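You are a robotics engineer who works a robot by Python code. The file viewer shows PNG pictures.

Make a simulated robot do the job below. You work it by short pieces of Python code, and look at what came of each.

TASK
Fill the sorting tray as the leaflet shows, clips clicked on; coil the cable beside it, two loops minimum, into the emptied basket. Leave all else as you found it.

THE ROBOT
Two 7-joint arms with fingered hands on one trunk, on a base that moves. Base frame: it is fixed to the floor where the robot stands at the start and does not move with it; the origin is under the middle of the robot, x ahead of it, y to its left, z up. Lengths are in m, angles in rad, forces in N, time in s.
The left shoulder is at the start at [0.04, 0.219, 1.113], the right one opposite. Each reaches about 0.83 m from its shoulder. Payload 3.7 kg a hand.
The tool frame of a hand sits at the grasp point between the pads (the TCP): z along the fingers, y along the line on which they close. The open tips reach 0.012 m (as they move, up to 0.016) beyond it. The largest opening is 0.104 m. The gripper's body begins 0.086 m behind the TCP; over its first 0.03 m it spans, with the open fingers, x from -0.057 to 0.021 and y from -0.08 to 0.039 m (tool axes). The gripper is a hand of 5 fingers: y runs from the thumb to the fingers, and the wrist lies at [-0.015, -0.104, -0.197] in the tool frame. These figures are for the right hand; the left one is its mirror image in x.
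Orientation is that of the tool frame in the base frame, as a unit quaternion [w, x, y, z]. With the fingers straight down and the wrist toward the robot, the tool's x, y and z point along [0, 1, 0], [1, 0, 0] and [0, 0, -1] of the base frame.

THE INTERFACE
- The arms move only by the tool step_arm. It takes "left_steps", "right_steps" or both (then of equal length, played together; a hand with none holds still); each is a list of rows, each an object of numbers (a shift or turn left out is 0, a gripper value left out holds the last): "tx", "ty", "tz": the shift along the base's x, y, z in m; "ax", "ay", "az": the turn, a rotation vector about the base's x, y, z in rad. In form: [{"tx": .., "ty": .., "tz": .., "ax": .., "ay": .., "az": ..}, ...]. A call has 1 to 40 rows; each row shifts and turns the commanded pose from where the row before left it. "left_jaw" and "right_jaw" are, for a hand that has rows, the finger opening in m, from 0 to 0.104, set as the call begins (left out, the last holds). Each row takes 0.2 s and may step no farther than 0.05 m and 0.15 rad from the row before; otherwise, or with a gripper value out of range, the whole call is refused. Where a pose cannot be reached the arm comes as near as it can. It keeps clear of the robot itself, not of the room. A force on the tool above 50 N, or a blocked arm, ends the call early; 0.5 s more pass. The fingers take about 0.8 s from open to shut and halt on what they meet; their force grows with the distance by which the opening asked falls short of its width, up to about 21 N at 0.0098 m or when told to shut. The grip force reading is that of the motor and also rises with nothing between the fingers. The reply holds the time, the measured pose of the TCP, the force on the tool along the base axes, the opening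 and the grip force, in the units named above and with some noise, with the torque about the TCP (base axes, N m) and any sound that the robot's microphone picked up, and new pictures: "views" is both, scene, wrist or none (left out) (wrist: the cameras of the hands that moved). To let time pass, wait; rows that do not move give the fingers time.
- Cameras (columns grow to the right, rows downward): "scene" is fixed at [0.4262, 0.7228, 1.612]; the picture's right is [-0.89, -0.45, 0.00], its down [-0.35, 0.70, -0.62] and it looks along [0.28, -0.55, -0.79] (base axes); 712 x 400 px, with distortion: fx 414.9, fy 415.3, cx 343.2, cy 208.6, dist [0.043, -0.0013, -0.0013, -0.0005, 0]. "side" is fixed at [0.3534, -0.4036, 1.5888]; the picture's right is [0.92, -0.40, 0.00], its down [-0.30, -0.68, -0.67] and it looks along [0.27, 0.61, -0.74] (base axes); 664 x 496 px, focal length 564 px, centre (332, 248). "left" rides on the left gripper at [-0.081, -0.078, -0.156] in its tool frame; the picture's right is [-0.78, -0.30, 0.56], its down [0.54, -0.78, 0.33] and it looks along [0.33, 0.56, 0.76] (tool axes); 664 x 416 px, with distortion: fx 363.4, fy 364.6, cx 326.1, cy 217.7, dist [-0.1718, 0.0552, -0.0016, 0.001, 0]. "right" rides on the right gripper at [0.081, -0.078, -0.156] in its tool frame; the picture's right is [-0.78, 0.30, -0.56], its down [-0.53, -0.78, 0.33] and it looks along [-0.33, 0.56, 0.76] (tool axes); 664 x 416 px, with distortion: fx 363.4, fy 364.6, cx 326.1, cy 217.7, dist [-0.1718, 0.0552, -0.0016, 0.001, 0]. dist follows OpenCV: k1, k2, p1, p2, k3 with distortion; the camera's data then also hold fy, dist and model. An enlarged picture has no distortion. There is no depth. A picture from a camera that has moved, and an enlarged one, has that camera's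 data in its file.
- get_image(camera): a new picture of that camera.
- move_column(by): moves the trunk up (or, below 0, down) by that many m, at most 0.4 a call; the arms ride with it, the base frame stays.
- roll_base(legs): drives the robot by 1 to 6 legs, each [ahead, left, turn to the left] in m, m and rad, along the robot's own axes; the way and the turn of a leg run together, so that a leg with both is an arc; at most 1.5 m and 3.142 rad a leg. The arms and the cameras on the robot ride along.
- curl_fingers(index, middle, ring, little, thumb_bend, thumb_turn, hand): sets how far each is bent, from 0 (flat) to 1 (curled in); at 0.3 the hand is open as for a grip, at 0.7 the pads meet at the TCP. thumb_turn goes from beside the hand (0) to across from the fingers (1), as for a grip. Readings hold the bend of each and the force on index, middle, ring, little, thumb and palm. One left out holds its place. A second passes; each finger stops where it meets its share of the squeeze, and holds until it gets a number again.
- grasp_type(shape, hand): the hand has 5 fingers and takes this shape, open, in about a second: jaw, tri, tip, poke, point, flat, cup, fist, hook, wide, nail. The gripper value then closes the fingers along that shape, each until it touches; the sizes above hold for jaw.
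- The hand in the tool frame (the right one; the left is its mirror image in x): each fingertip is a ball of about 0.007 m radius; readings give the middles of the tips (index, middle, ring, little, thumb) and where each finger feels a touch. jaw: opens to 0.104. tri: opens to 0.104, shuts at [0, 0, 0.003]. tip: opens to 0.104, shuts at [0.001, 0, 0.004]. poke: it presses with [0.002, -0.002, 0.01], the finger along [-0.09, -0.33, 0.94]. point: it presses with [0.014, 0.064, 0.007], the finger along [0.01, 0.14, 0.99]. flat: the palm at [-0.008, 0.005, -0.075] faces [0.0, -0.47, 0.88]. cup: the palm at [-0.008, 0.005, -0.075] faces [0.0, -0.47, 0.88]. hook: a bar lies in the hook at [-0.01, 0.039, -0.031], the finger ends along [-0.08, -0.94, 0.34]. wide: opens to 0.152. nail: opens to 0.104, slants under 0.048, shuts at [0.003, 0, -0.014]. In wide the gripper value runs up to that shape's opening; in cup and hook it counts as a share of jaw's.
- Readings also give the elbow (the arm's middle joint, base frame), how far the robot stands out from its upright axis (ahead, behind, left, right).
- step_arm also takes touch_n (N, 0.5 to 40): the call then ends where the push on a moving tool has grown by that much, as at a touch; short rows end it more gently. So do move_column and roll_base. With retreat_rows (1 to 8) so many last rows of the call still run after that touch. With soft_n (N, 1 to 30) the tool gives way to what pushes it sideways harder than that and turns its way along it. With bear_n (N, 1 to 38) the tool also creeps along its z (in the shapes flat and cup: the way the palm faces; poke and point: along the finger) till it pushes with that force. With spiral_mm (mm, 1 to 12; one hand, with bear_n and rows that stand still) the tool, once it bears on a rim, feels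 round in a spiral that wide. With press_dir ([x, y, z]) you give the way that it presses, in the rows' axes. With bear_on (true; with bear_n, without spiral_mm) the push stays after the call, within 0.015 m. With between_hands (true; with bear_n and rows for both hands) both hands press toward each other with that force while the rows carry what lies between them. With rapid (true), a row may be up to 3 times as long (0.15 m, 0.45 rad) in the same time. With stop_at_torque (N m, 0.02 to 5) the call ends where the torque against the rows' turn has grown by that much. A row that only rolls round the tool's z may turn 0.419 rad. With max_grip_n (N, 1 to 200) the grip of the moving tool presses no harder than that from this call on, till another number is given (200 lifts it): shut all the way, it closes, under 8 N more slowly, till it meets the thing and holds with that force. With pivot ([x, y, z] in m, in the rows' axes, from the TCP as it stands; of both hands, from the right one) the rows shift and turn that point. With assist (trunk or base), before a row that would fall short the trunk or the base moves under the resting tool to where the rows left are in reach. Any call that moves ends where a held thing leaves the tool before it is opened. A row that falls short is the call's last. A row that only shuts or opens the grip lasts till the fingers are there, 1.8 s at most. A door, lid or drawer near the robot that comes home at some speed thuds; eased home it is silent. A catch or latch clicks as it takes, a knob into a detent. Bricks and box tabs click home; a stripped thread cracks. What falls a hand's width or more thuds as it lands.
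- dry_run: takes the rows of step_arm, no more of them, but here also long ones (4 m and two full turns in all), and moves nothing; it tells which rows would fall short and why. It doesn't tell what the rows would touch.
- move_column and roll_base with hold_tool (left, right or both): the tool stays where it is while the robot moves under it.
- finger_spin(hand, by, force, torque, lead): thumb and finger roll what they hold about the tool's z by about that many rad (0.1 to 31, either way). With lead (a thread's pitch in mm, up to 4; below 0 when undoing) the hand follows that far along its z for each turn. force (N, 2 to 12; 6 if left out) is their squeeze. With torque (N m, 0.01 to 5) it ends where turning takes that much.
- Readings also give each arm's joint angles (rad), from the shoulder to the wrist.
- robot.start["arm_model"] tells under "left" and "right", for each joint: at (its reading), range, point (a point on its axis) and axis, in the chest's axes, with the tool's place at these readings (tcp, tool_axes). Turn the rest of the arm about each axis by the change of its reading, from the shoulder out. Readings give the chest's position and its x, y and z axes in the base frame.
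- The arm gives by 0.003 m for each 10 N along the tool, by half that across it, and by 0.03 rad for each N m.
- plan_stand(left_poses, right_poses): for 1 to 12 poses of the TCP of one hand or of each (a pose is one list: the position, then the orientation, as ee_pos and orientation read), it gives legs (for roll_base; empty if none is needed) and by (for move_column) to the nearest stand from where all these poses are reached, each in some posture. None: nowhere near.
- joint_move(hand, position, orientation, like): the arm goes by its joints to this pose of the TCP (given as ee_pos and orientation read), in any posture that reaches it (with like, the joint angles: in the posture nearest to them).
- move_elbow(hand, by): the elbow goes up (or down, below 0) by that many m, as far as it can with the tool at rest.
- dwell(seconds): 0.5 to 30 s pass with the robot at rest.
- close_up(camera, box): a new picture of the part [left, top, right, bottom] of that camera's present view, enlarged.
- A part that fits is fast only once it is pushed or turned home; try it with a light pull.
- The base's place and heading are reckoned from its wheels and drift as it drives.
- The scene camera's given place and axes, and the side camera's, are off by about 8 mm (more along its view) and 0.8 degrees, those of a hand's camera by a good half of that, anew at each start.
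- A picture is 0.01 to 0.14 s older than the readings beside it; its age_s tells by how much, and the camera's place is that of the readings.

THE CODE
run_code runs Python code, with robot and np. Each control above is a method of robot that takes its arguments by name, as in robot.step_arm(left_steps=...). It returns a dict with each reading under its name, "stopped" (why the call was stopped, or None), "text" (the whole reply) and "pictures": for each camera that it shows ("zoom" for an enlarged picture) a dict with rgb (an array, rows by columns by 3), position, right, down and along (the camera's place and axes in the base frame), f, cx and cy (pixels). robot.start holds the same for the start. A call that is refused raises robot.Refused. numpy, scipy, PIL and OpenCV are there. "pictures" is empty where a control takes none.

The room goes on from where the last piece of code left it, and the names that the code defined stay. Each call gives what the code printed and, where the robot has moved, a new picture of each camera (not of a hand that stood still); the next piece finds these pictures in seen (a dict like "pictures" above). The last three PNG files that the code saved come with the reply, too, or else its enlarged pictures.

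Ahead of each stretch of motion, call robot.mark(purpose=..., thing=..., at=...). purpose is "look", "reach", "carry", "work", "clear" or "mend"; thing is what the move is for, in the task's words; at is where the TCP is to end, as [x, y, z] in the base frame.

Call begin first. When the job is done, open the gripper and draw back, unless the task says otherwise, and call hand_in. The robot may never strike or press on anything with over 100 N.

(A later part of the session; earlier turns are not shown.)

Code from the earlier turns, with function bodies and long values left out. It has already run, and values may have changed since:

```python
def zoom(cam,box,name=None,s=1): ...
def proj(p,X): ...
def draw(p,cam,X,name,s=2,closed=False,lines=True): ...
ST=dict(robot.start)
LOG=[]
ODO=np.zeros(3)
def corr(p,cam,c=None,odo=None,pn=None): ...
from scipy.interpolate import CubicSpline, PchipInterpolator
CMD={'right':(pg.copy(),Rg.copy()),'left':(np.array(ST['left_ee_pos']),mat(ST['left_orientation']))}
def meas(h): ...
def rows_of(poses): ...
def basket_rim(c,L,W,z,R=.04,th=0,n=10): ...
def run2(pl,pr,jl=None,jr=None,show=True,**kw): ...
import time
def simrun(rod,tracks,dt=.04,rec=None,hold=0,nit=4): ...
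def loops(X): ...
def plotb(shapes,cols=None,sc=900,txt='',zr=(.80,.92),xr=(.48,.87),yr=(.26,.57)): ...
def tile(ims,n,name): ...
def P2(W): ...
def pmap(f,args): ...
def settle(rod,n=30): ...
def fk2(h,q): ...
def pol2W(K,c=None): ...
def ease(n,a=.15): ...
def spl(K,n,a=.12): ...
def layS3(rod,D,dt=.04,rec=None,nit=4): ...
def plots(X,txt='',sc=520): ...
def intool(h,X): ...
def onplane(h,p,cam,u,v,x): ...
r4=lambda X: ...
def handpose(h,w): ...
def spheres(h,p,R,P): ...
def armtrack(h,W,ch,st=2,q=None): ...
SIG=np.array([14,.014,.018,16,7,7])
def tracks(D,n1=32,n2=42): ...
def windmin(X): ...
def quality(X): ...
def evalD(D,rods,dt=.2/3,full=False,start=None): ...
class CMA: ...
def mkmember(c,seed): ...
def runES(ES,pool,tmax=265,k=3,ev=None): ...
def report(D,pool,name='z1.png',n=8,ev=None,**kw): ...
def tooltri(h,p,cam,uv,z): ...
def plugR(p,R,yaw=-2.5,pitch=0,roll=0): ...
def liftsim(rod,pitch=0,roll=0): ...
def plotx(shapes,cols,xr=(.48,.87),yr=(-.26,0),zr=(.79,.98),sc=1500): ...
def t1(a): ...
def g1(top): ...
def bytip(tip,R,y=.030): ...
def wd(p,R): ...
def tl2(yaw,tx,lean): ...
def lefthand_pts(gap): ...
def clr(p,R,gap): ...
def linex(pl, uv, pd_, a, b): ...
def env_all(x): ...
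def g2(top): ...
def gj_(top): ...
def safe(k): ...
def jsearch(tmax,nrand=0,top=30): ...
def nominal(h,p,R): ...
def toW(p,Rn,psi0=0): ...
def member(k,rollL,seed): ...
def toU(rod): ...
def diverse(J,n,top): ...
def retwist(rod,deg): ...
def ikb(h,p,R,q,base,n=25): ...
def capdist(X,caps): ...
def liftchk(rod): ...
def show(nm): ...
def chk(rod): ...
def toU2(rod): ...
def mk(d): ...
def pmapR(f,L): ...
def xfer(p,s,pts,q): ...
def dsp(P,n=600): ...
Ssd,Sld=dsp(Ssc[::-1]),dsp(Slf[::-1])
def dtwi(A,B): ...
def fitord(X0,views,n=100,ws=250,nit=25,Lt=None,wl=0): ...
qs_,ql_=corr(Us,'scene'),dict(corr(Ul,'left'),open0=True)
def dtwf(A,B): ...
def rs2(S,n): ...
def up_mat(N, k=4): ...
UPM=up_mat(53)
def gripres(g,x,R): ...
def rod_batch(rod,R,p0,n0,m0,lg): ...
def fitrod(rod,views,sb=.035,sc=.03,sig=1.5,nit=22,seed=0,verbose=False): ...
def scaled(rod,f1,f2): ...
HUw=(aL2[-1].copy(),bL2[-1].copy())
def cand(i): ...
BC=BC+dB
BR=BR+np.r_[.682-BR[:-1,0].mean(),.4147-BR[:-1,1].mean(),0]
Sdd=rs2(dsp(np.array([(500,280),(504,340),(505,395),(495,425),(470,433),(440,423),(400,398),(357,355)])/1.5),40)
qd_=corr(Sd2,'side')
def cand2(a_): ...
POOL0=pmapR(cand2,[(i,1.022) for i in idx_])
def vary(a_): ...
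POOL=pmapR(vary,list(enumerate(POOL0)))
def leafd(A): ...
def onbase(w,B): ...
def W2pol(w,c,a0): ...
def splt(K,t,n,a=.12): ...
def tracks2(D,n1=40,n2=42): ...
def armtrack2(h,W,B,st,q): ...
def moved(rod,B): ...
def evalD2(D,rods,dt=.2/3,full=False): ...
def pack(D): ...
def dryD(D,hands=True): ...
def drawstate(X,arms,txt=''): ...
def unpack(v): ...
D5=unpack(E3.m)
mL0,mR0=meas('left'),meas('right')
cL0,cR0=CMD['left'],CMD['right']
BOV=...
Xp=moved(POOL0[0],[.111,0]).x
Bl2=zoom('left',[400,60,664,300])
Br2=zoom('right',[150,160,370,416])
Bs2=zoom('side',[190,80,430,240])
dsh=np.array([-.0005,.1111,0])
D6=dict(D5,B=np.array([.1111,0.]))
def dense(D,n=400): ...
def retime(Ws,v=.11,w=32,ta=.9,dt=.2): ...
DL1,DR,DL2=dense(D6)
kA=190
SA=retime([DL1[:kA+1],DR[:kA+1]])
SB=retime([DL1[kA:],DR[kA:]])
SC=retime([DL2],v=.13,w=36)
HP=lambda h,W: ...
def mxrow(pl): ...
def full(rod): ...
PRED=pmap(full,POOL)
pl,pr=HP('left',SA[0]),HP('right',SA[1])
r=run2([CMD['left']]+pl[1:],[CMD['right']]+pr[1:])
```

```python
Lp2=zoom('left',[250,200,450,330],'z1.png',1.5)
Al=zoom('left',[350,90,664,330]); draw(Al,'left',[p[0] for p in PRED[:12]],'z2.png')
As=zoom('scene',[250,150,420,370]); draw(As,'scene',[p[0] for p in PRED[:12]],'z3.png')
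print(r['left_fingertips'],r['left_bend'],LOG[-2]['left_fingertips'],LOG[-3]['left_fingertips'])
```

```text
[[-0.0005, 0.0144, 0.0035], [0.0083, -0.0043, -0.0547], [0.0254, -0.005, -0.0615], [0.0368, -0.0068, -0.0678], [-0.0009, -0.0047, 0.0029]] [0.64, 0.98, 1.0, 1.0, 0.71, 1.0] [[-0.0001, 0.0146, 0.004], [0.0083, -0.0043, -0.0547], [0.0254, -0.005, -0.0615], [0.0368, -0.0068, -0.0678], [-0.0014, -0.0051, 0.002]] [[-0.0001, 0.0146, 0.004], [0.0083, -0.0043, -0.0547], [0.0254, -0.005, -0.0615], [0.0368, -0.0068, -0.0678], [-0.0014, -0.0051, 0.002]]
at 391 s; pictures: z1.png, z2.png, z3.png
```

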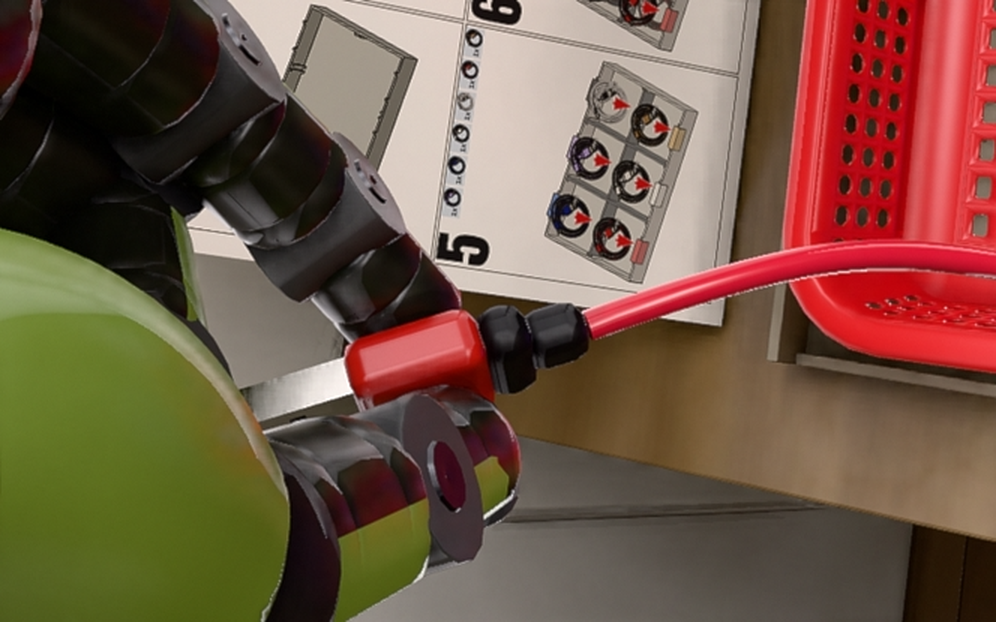

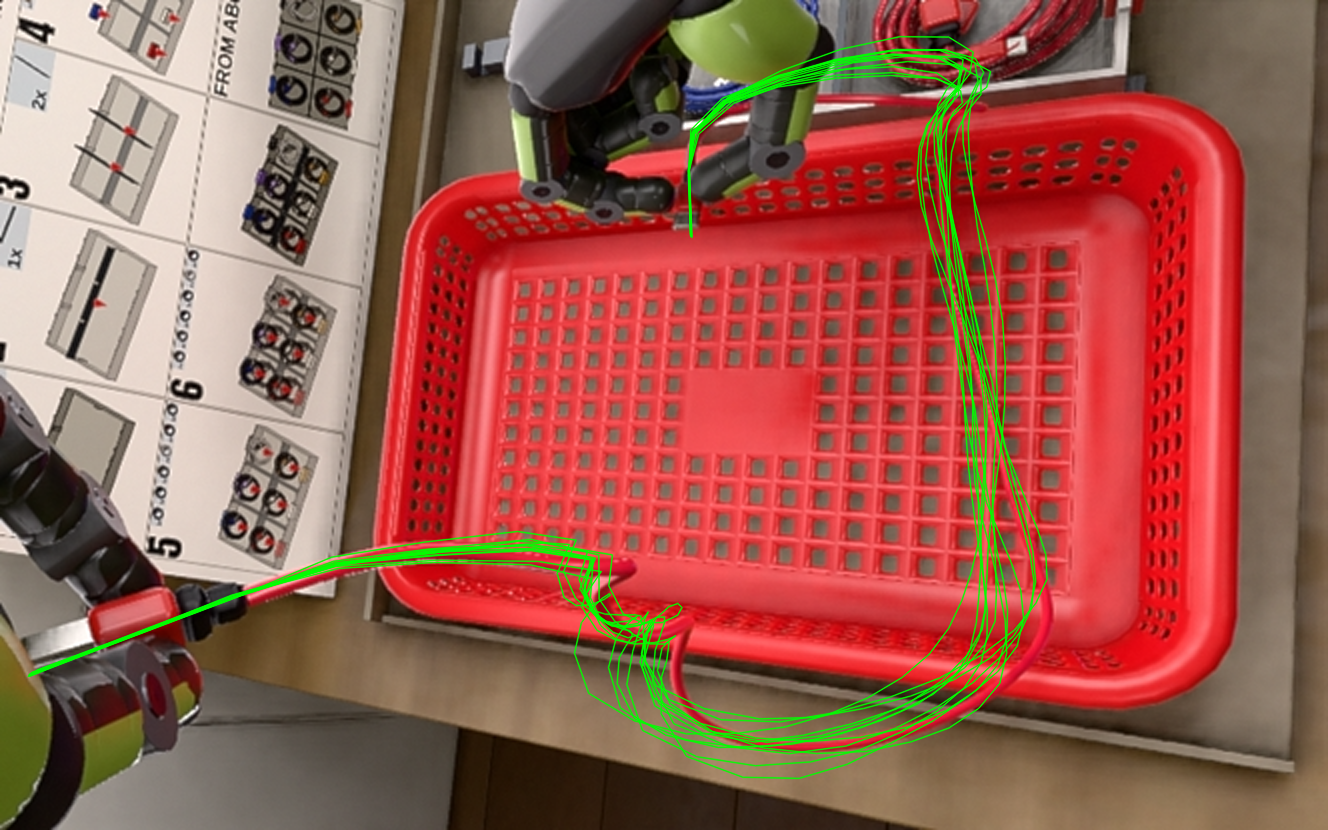

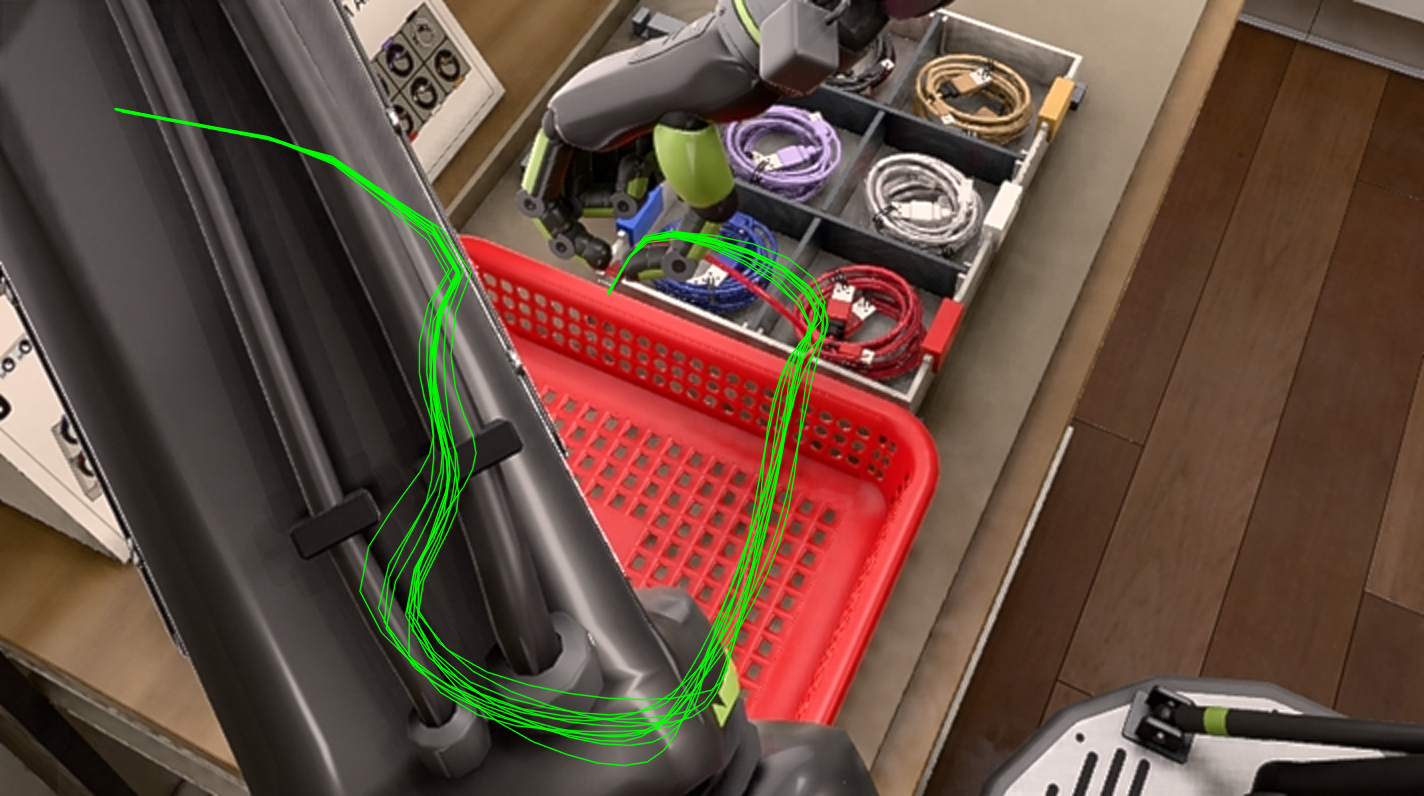

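```python
Rp2=zoom('right',[250,220,430,400],'z1.png',1.5)
Al2=zoom('left',[460,95,650,235],'z2.png',2)
As2=zoom('scene',[280,170,400,350],'z3.png',2)
Ar=robot.get_image(camera='right')['pictures']['right']; Asd=zoom('side',[200,0,400,240])
```

```text
at 391 s; pictures: z1.png, z2.png, z3.png
```

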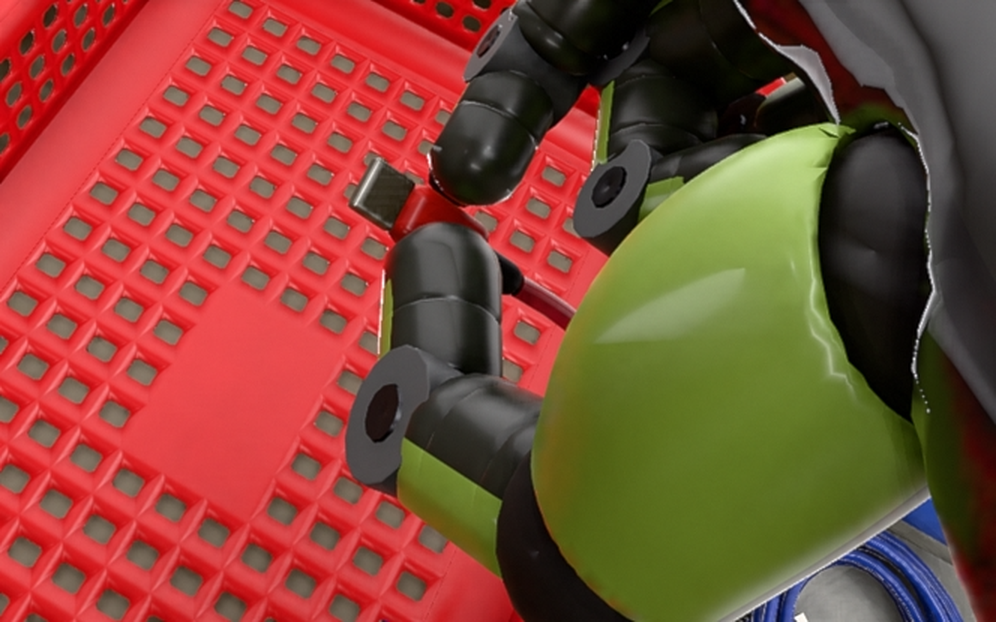

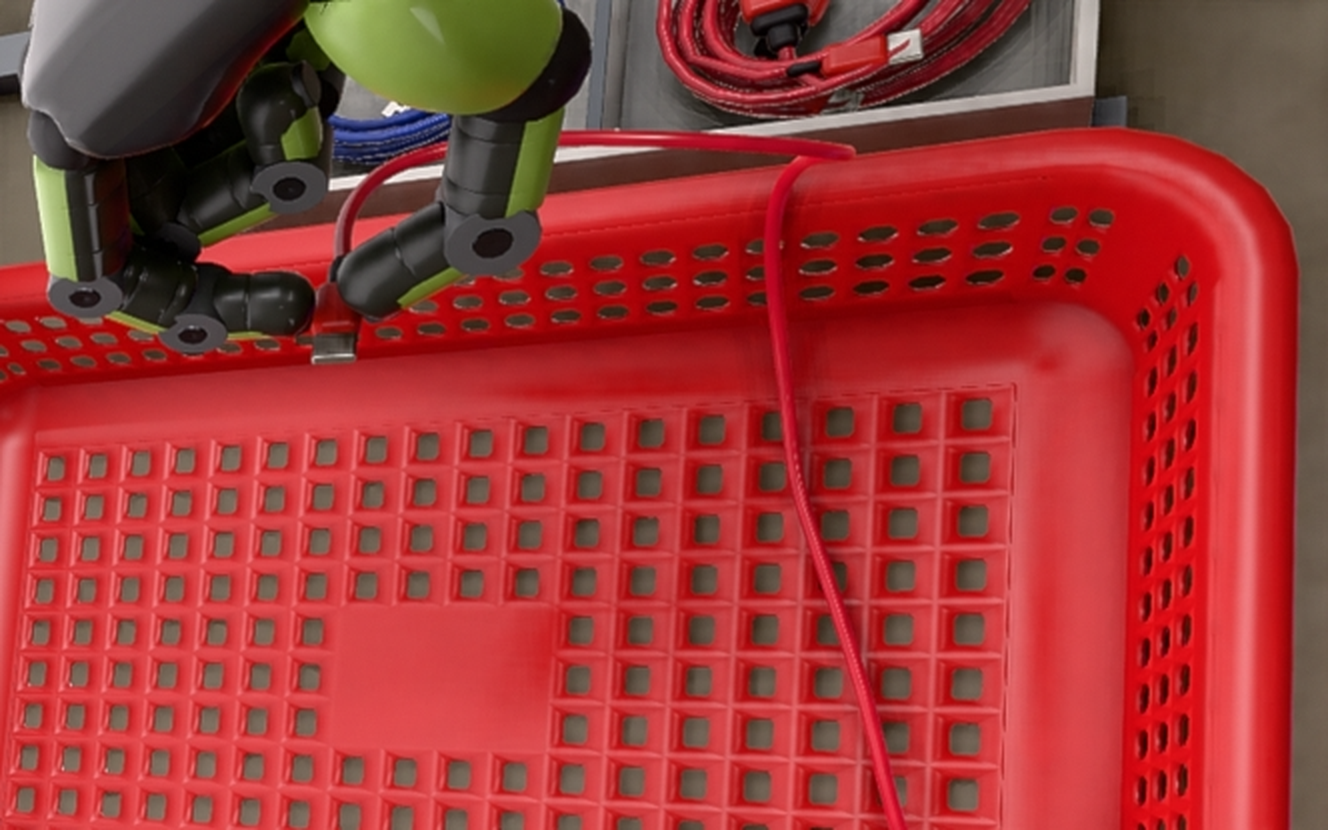

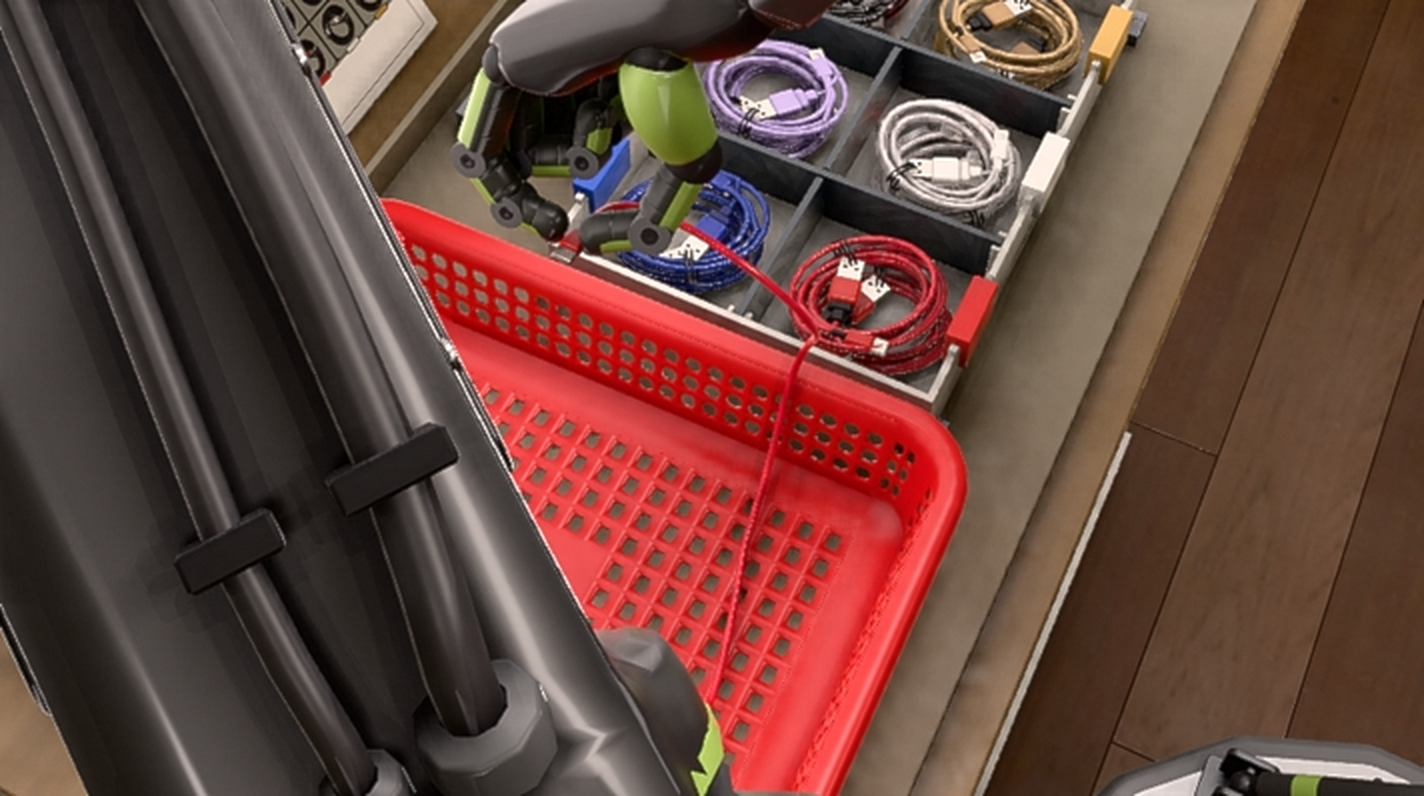

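```python
TAl=np.vstack([xfer(Al2,2,[(340,258),(345,220),(362,190),(400,165),(445,152),(560,139),(650,140),(750,145),(820,150),(850,153),(815,158),(790,175),(775,210),(773,270),(778,330),(787,410),(800,490),(822,570),(850,650),(872,730),(893,820)],Al),
  np.array([(1040,560),(1048,610),(1035,655),(1000,692),(940,725),(860,745),(790,748),(730,733),(692,705),(677,675),(680,640),(688,622),(660,635),(625,630),(600,605),(600,585),(630,568),(590,560),(520,552),(440,552),(370,562),(300,580),(245,600)])/2])
TAs=np.array([(590,215),(610,206),(640,208),(690,230),(740,262),(785,298),(815,328),(812,342),(797,362),(785,400),(770,460),(752,530),(735,600),(720,670),(712,695)])/2
TAr=np.array([(0,100),(25,122),(47,146),(42,160),(25,180),(13,215),(11,260),(18,305),(35,342),(65,377),(110,398),(160,413)],float)[::-1]
VA=[(corr(Al,'left'),rs2(dsp(TAl),50),(0,0)),(corr(As2,'scene'),rs2(dsp(TAs),18),(0,90)),(corr(Ar,'right'),rs2(dsp(TAr),18),(90,30))]
VUo=[(qs_,rs2(Ssd,36),(0,0)),(ql_,rs2(Sld,40),(0,0)),(qd_,rs2(Sdd,4),(30,60))]
def obsd(x,views):
    Y=UPM@x; out=[]
    for q,S,(s0,s1) in views:
        Yi=Y[s0:len(Y)-s1]; uv=proj(q,Yi); j=dtwi(S,uv); tt=np.gradient(S,axis=0); tt/=np.linalg.norm(tt,axis=1)[:,None]; d=uv[j]-S; mm=((Yi[j]-q['position'])@q['along'])/q['f']*1000
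        tr=np.gradient(uv,axis=0)[j]; ln=np.linalg.norm(tr,axis=1); tr/=ln[:,None]+1e-9; al=np.clip((d*tr).sum(1),-ln/2,ln/2); d=d-tr*al[:,None]
        out+=[(d[:,1]*tt[:,0]-d[:,0]*tt[:,1])*mm,(d*tt).sum(1)*mm*.6]
    return np.concatenate(out)
ii_=np.arange(51); ev_,V_=np.linalg.eigh(.03**2*np.exp(-.5*((ii_[:,None]-ii_)/3.)**2)+.03**2*np.exp(-.5*((ii_[:,None]-ii_)/1.)**2)); BB=(V_*np.sqrt(np.maximum(ev_,0)))[:,::-1][:,:20]; BT=np.c_[np.full(51,.012),BB[:,1:6]*.5]
NP=20*2+6+7
def build(base,th):
    r_=base.clone(); d=np.stack([BB@th[:20],BB@th[20:40],BT@th[40:46]],1); r_.O0=r_.O0+d; r_.Oh=r_.Oh+d; p=th[46:]
    r_.K=r_.K*np.exp(p[0]*.2)*[1,1,np.exp(p[1]*.35)]; r_.K[[0,-1]]*=np.exp(p[5]*.4); r_.gj*=np.exp(p[1]*.35); r_.Lg*=np.exp(p[0]*.2/3); r_.ky=r_.ky*np.exp(p[2]*.35); r_.mu=.9*np.exp(np.clip(p[3]*.45,-1,.8)); r_.hard=np.clip(r_.hard*np.exp(p[4]*.6),.02,.7); r_.ty*=np.exp(p[6]*.7)
    settle(r_,22); return r_
def fwdA(base,th):
    r_=build(base,th); oU=obsd(r_.x,VUo); r_=moved(r_,D6['B']); simrun(r_,{'L':P2(SA[0]),'R':P2(SA[1])},dt=.05); settle(r_,10); return r_,np.r_[oU/2.5,obsd(r_.x,VA)/3.]
t0=time.time(); oo=pmap(lambda b_:fwdA(b_,np.zeros(NP))[1],POOL0); nU=len(obsd(POOL0[0].x,VUo)); print(time.time()-t0); print([(round((o_[:nU]**2).sum()),round((o_[nU:]**2).sum())) for o_ in oo])
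def gnfit(base,fw,th0=None,nit=4,thp=None):
    th=np.zeros(NP) if th0 is None else th0.copy(); thp=np.zeros(NP) if thp is None else thp; f=lambda t:fw(base,t)[1]; r0=f(th); cost=lambda r,t:(r**2).sum()+((t-thp)**2).sum()
    for it in range(nit):
        h=.25*(1 if it%2 else -1); Jm=np.stack([(x-r0)/h for x in pmap(f,[th+h*e_ for e_ in np.eye(NP)])],1); H=Jm.T@Jm+np.eye(NP); g=Jm.T@r0+th-thp
        cs=[th-np.linalg.solve(H+l_*np.eye(NP),g) for l_ in (0,2,6,20,60,300)]; rs=pmap(f,cs); k=int(np.argmin([cost(r,t) for r,t in zip(rs,cs)]))
        if cost(rs[k],cs[k])<cost(r0,th): th,r0=cs[k],rs[k]
    return th,r0,H
FITA={}
for k in (0,1,3,5,11,13):
    if time.time()-t0>230: break
    th,r0,H=gnfit(POOL0[k],fwdA); FITA[k]=(th,H); rr=fwdA(POOL0[k],th)[0]; print(k,round((r0[:nU]**2).sum()),round((r0[nU:]**2).sum()),round((th**2).sum()),'Lg',round(rr.Lg,3),'gj',round(rr.gj,2),'ky',round(rr.ky,1),'mu',round(rr.mu,2),'hard',round(rr.hard,2),np.round(th[46:],1),round(time.time()-t0))
RA=[fwdA(POOL0[k],v[0])[0] for k,v in FITA.items()]
draw(Al,'left',[r_.x for r_ in RA],'z1.png'); draw(As2,'scene',[r_.x for r_ in RA],'z2.png'); draw(Ar,'right',[r_.x[15:45] for r_ in RA],'z3.png')
```

```text
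5.492972373962402
[(16, 595), (15, 566), (15, 605), (18, 847), (16, 683), (18, 941), (15, 643), (18, 910), (16, 695), (18, 948), (17, 695), (19, 641), (19, 979), (19, 579), (17, 697), (18, 796), (17, 726), (19, 982), (17, 553), (19, 640), (20, 940), (18, 664), (19, 605), (20, 604), (20, 1104), (20, 597), (20, 850), (22, 908), (18, 699), (19, 935), (22, 716), (22, 987), (22, 713), (22, 863), (20, 868), (21, 721), (21, 886), (22, 643), (23, 895), (22, 886), (21, 744), (23, 891), (21, 542), (23, 862), (24, 768), (26, 633), (23, 787)]
0 32 64 18 Lg 0.102 gj 0.94 ky 18.1 mu 0.64 hard 0.15 [-0.4  0.3  0.6 -0.7  0.   1.2  0. ] 37
1 27 56 23 Lg 0.103 gj 0.8 ky 20.2 mu 0.74 hard 0.25 [-0.3  1.1  0.5 -0.4  0.   0.5  0. ] 70
3 34 50 33 Lg 0.114 gj 0.96 ky 11.9 mu 0.94 hard 0.18 [-0.7  1.8  0.3  0.1 -0.1  1.4  0. ] 99
5 41 103 34 Lg 0.112 gj 0.64 ky 11.3 mu 0.62 hard 0.46 [-0.8  1.1  0.1 -0.8 -0.1  1.5  0. ] 130
11 37 56 19 Lg 0.121 gj 1.06 ky 10.0 mu 0.8 hard 0.13 [-0.4  1.1  0.2 -0.3 -0.1  1.3  0. ] 163
13 32 49 20 Lg 0.122 gj 1.17 ky 10.0 mu 0.68 hard 0.2 [-0.1  1.1  0.  -0.6  0.   1.   0. ] 195
at 391 s; pictures: z1.png, z2.png, z3.png
```

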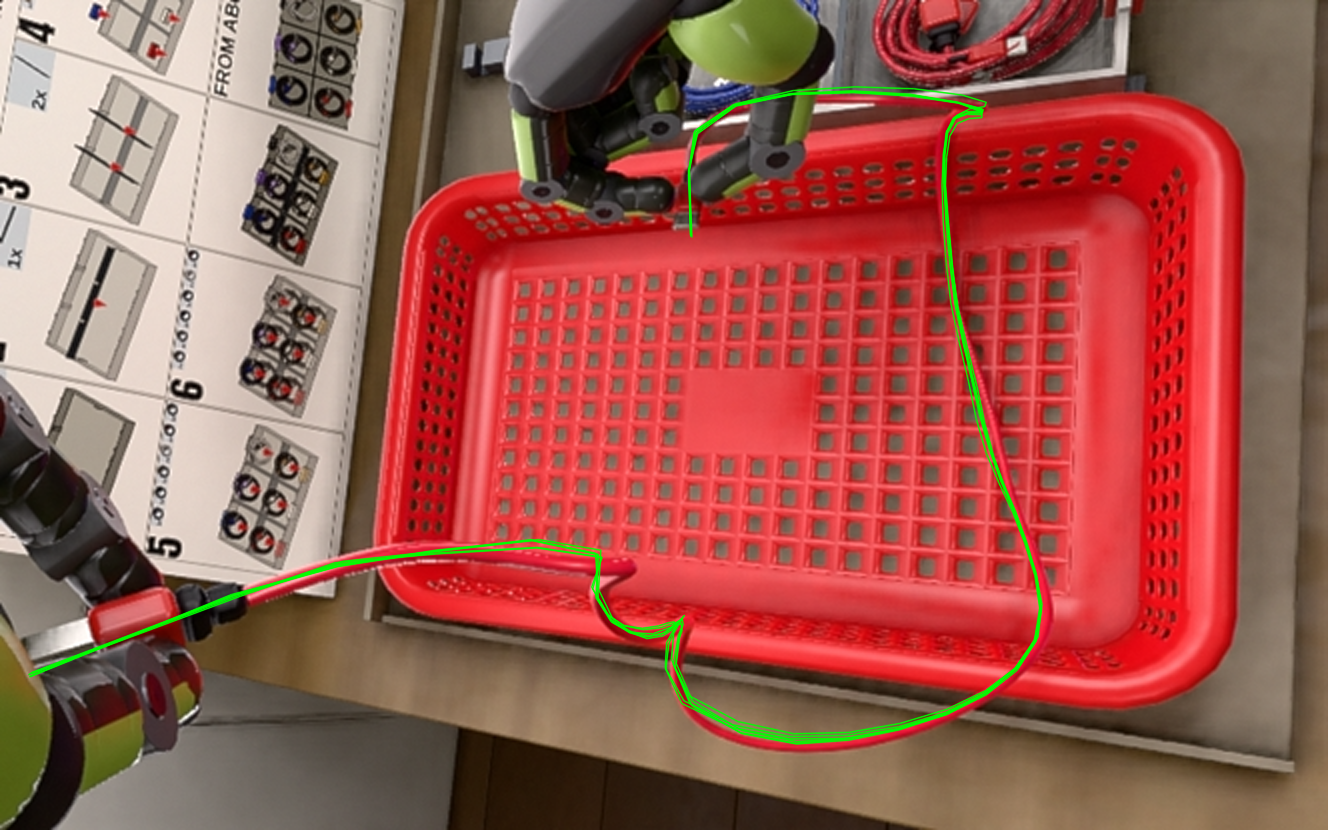

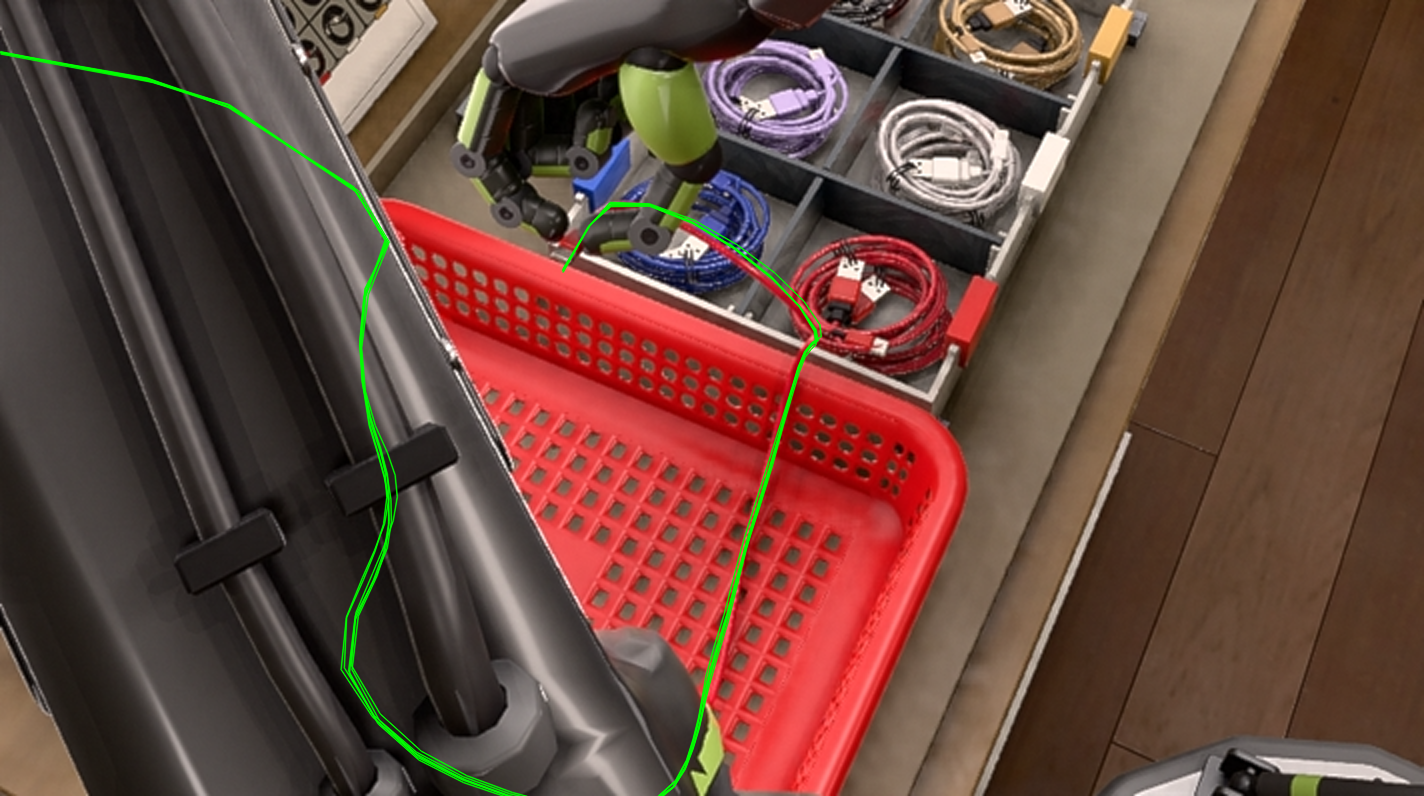

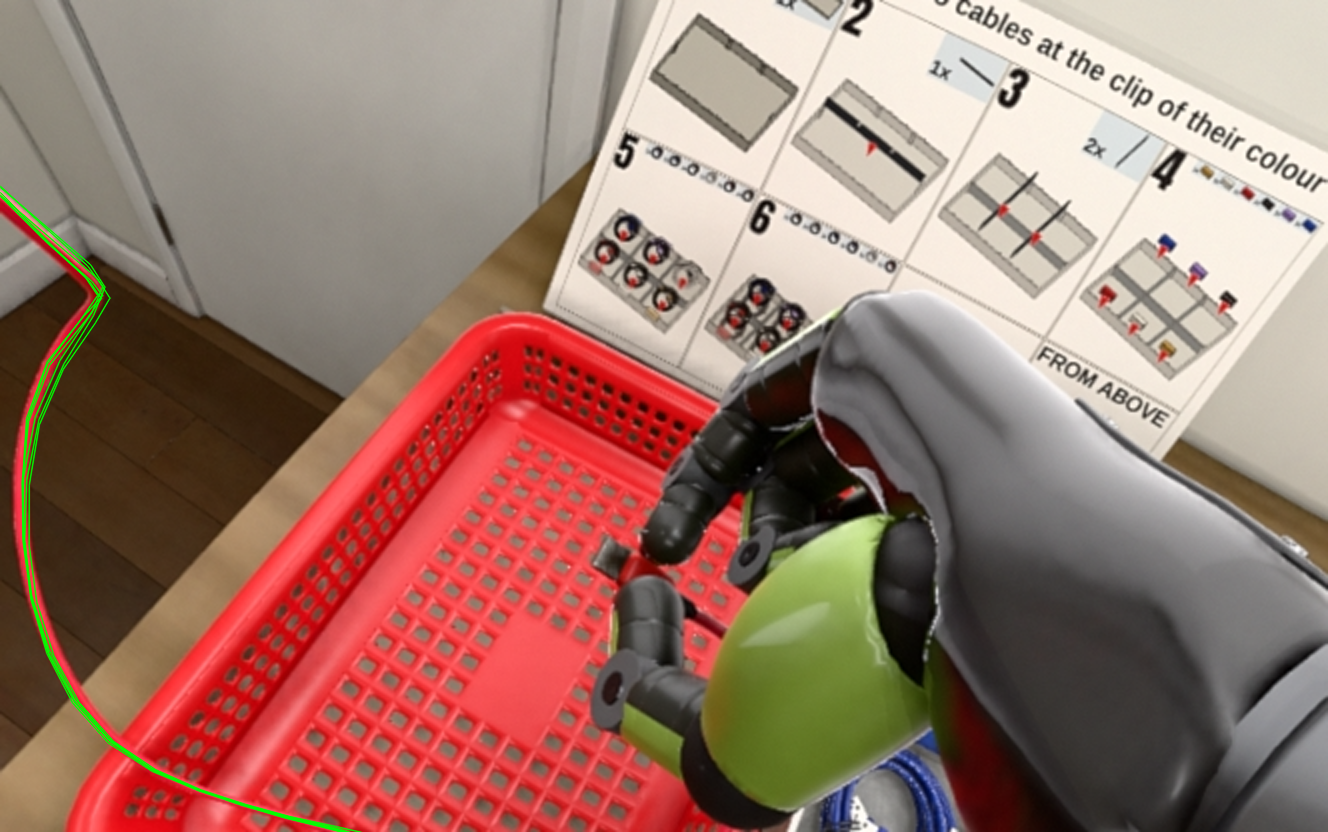

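```python
def sampA(a_):
    k,s=a_; th,H=FITA[k]; g=np.random.default_rng(s); t=th+np.linalg.solve(np.linalg.cholesky(H).T,g.normal(size=NP))*.8*(s%8>0); r_,o_=fwdA(POOL0[k],t); r_.th=(k,t); r_.cost=(o_**2).sum()
    if s%8>0: r_.mu=float(np.exp(g.uniform(np.log(.42),np.log(1.2))))
    if s%4==3: r_.ky=100.; r_.ty=300.
    return r_
PA=pmapR(sampA,[(k,8*i+s) for i,k in enumerate((0,1,3,11,13)) for s in range(8)]); print([round(r_.cost) for r_ in PA],[round(r_.mu,2) for r_ in PA])
def fullB(rod,SB_=None,SC_=None):
    SB_=SB if SB_ is None else SB_; SC_=SC if SC_ is None else SC_
    rod=rod.clone(); simrun(rod,{'L':P2(SB_[0]),'R':P2(SB_[1])},hold=25); xb=rod.x.copy(); rod.grips.pop('R')
    for j in range(40): rod.step(.04)
    xc=rod.x.copy(); simrun(rod,{'L':P2(SC_[0])},hold=20); xd=rod.x.copy(); rod.grips.pop('L')
    for j in range(60): rod.step(.04)
    return xb,xc,xd,rod.x.copy()
PRB=pmap(fullB,PA); print(np.round([quality(p[-1]) for p in PRB],1)); tile([plotb([p[0],p[3]],txt=str(np.round(loops(p[3])[:2],2)),sc=600,zr=(.8,.89)) for p in PRB],8,'z1.png')
```

```text
[96, 196, 503, 105, 123, 141, 119, 150, 84, 154, 109, 105, 144, 107, 90, 129, 84, 112, 316, 96, 656, 117, 117, 104, 93, 176, 221, 162, 165, 191, 109, 133, 81, 152, 147, 566, 124, 106, 104, 106] [np.float64(0.64), 0.51, 1.01, 1.05, 0.56, 1.14, 0.55, 0.59, np.float64(0.74), 0.85, 0.97, 0.44, 1.14, 1.15, 0.53, 1.1, np.float64(0.94), 0.75, 0.61, 0.71, 0.54, 0.46, 0.7, 0.6, np.float64(0.8), 0.53, 1.11, 1.1, 1.19, 0.52, 0.67, 0.93, np.float64(0.68), 0.69, 0.52, 0.98, 0.58, 0.47, 0.57, 0.91]
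[4.2 4.2 4.2 4.2 4.2 4.3 4.2 4.2 4.2 4.2 4.2 3.8 4.2 4.2 3.4 4.2 4.2 4.3 4.1 3.8 4.2 4.1 3.7 3.9 4.1 4.1 4.  3.5 1.9 4.  4.1 3.9 4.2 4.2 3.5 2.3 4.1 2.7 3.
 3.7]
at 391 s; pictures: z1.png
```

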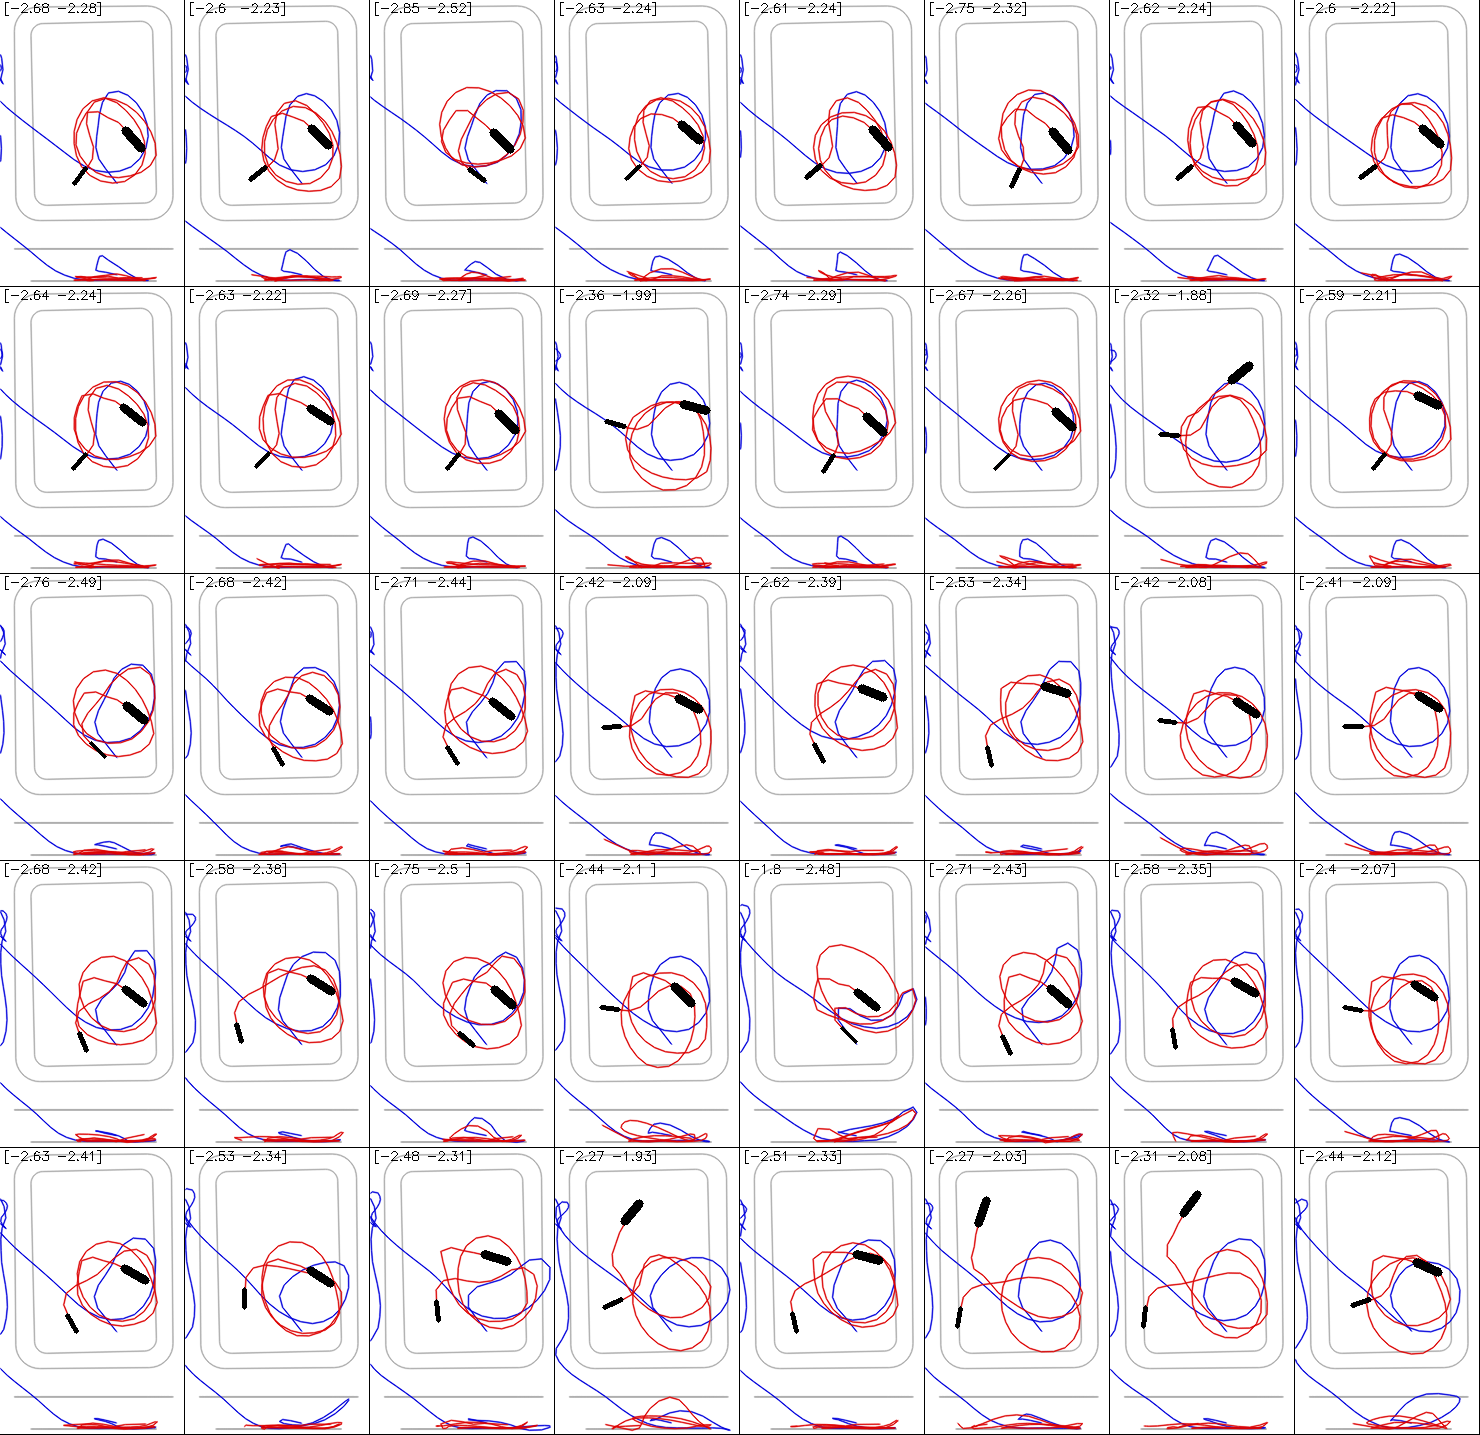

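```python
wA=(SA[0][-1].copy(),SA[1][-1].copy()); QA={h:np.array(ST[h+'_joint angles']) for h in ('left','right')}; cc_=D6['c'].copy(); BN=np.array([.1111,0.])
KEYS3=[('R',(3,6)),('L1',(2,6)),('L2',(6,6))]
def pack(D): return np.concatenate([(D[n]/SIG).ravel() for n,_ in KEYS3])
def unpack(v):
    D={}; k=0
    for n,sh in KEYS3: D[n]=v[k:k+sh[0]*6].reshape(sh)*SIG; k+=sh[0]*6
    for n,_ in KEYS3: D[n][:,4]=np.clip(D[n][:,4],-20 if n!='R' else -5,35); D[n][:,5]=np.clip(D[n][:,5],-30,37); D[n][:,1]=np.abs(D[n][:,1])
    D['R'][-1,2]=np.clip(D['R'][-1,2],.826,.832); D['L2'][-1,2]=np.clip(D['L2'][-1,2],.829,.838); D['R'][-1,4:]=np.clip(D['R'][-1,4:],[-2,-15],[12,20]); D['L2'][-1,4:]=np.clip(D['L2'][-1,4:],[-18,-20],[5,30])
    D['R'][:-1,2]=np.maximum(D['R'][:-1,2],.86); D['L2'][:-1,2]=np.maximum(D['L2'][:-1,2],.86); return D
def dense3(D,u1,u2):
    KL=np.vstack([W2pol(wA[0],cc_,D['L1'][0,0]),D['L1']]); KR=np.vstack([W2pol(wA[1],cc_,D['R'][0,0]),D['R']]); K2=np.vstack([D['L1'][-1:],D['L2']])
    return pol2W(PchipInterpolator([0,.35,1],KL)(u1),cc_),pol2W(PchipInterpolator([0,.33,.66,1],KR)(u1),cc_),pol2W(PchipInterpolator(np.linspace(0,1,len(K2)),K2)(u2),cc_)
def evalD3(D,rods,dt=.2/3,full=False):
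    WL1,WR,WL2=dense3(D,ease(24,.15),ease(42,.12)); B=BN
    AL1,p1=armtrack2('left',WL1,B,3,QA['left']); AR,p2=armtrack2('right',WR,B,3,QA['right']); AL2,p3=armtrack2('left',WL2,B,3,AL1[-1][1]); pen=p1+p2+p3
    for (k,_,_,A),(_,_,_,B_) in zip(AL1,AR):
        d=np.linalg.norm(A[:,None,:3]-B_[None,:,:3],axis=2)-A[:,None,3]-B_[None,:,3]; pen+=max(.04-d.min(),0)*6
    for k,_,_,A in AR+AL2:
        G=env_all(np.c_[A[:9,:2],np.full(9,.863)])[0][1]; G=np.where(G==1,-.01,G); pen+=(np.maximum(A[:9,3]+.012-G,0)*(A[:9,2]-A[:9,3]<.88)).max()*8
    for W in (WR,WL2,WL1): pen+=np.abs(np.diff(W[:,:3],2,axis=0)).sum()*1.+np.abs(np.diff(W[:,3:],2,axis=0)).sum()*.002
    Q=[]; outs=[]
    for rod in rods:
        rod=rod.clone(); o1=[rod.x.copy()]+simrun(rod,{'L':P2(WL1),'R':P2(WR)},dt=dt,rec=1); rod.grips.pop('R')
        for j in range(int(.7/dt)): rod.step(dt)
        o2=[rod.x.copy()]+simrun(rod,{'L':P2(WL2)},dt=dt,rec=1); rod.grips.pop('L')
        for j in range(int(1.2/dt)): rod.step(dt)
        c=max(o2[0][:22,2].max()-.84,0)*8
        for AA,o_,sl in ((AR,o1,slice(9,None)),(AL1,o1,slice(0,-9)),(AL2,o2,slice(0,-9))):
            for k,_,_,A in AA:
                X=o_[k][sl]; X=X[X[:,2]>.824]
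                if len(X): c+=max(.02-(np.linalg.norm(X[:,None]-A[None,:,:3],axis=2)-A[:,3]).min(),0)*5
        Q.append(quality(rod.x)-c); outs.append((o1,o2,rod.x.copy(),c))
    return (np.array(Q),pen,outs,(AL1,AR,AL2)) if full else (np.array(Q),pen)
D7=dict(R=D6['R'][2:].copy(),L1=D6['L1'][1:].copy(),L2=D6['L2'].copy()); D7['R'][0]=W2pol(DR[258],cc_,20)
PA=[r_ for r_ in PA if r_.cost<330]; report(D7,PA,ev=evalD3,n=9)
PX=PA+PA[-14:]
E4=CMA(pack(D7),sig=.45,lam=20); runES(E4,PX,tmax=240,k=4,ev=evalD3)
```

```text
Q [4.2 4.1 4.2 4.1 4.3 4.2 4.1 4.2 4.2 4.3 3.5 4.2 4.2 3.7 4.1 4.1 4.3 4.1 3.7 4.1 3.8 2.2 4.1 4.  3.8 3.2 1.4 4.  4.2 3.1 4.3 4.  3.8 4.  3.7 3.7 2.7] mean 3.84 pen 0.59 clear 0.06
R [[30.214, 0.034, 0.99, 150.127, 8.686, -1.44], [128.928, 0.03, 0.943, 194.247, 3.448, 4.321], [224.259, 0.051, 0.826, 216.141, -2.0, 5.469]]
L1 [[54.281, 0.172, 1.281, 31.734, 9.322, 7.994], [49.58, 0.239, 1.241, 46.607, 19.074, -21.249]]
L2 [[-0.559, 0.118, 1.209, 28.793, 12.415, -30.0], [-63.935, 0.081, 1.132, 32.691, 14.35, -18.881], [-149.693, 0.078, 1.061, 9.994, 10.95, -0.379], [-237.064, 0.077, 0.964, -27.286, -3.437, 14.987], [-319.917, 0.062, 0.876, -77.235, 7.365, 16.275], [-439.632, 0.077, 0.829, -135.224, 1.907, 26.078]]
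8 [[2.97 2.9  2.9  2.94 3.41 3.16 3.35 2.58]
 [3.29 3.17 3.38 3.27 3.5  3.34 3.48 3.2 ]]
at 391 s; pictures: z1.png
```

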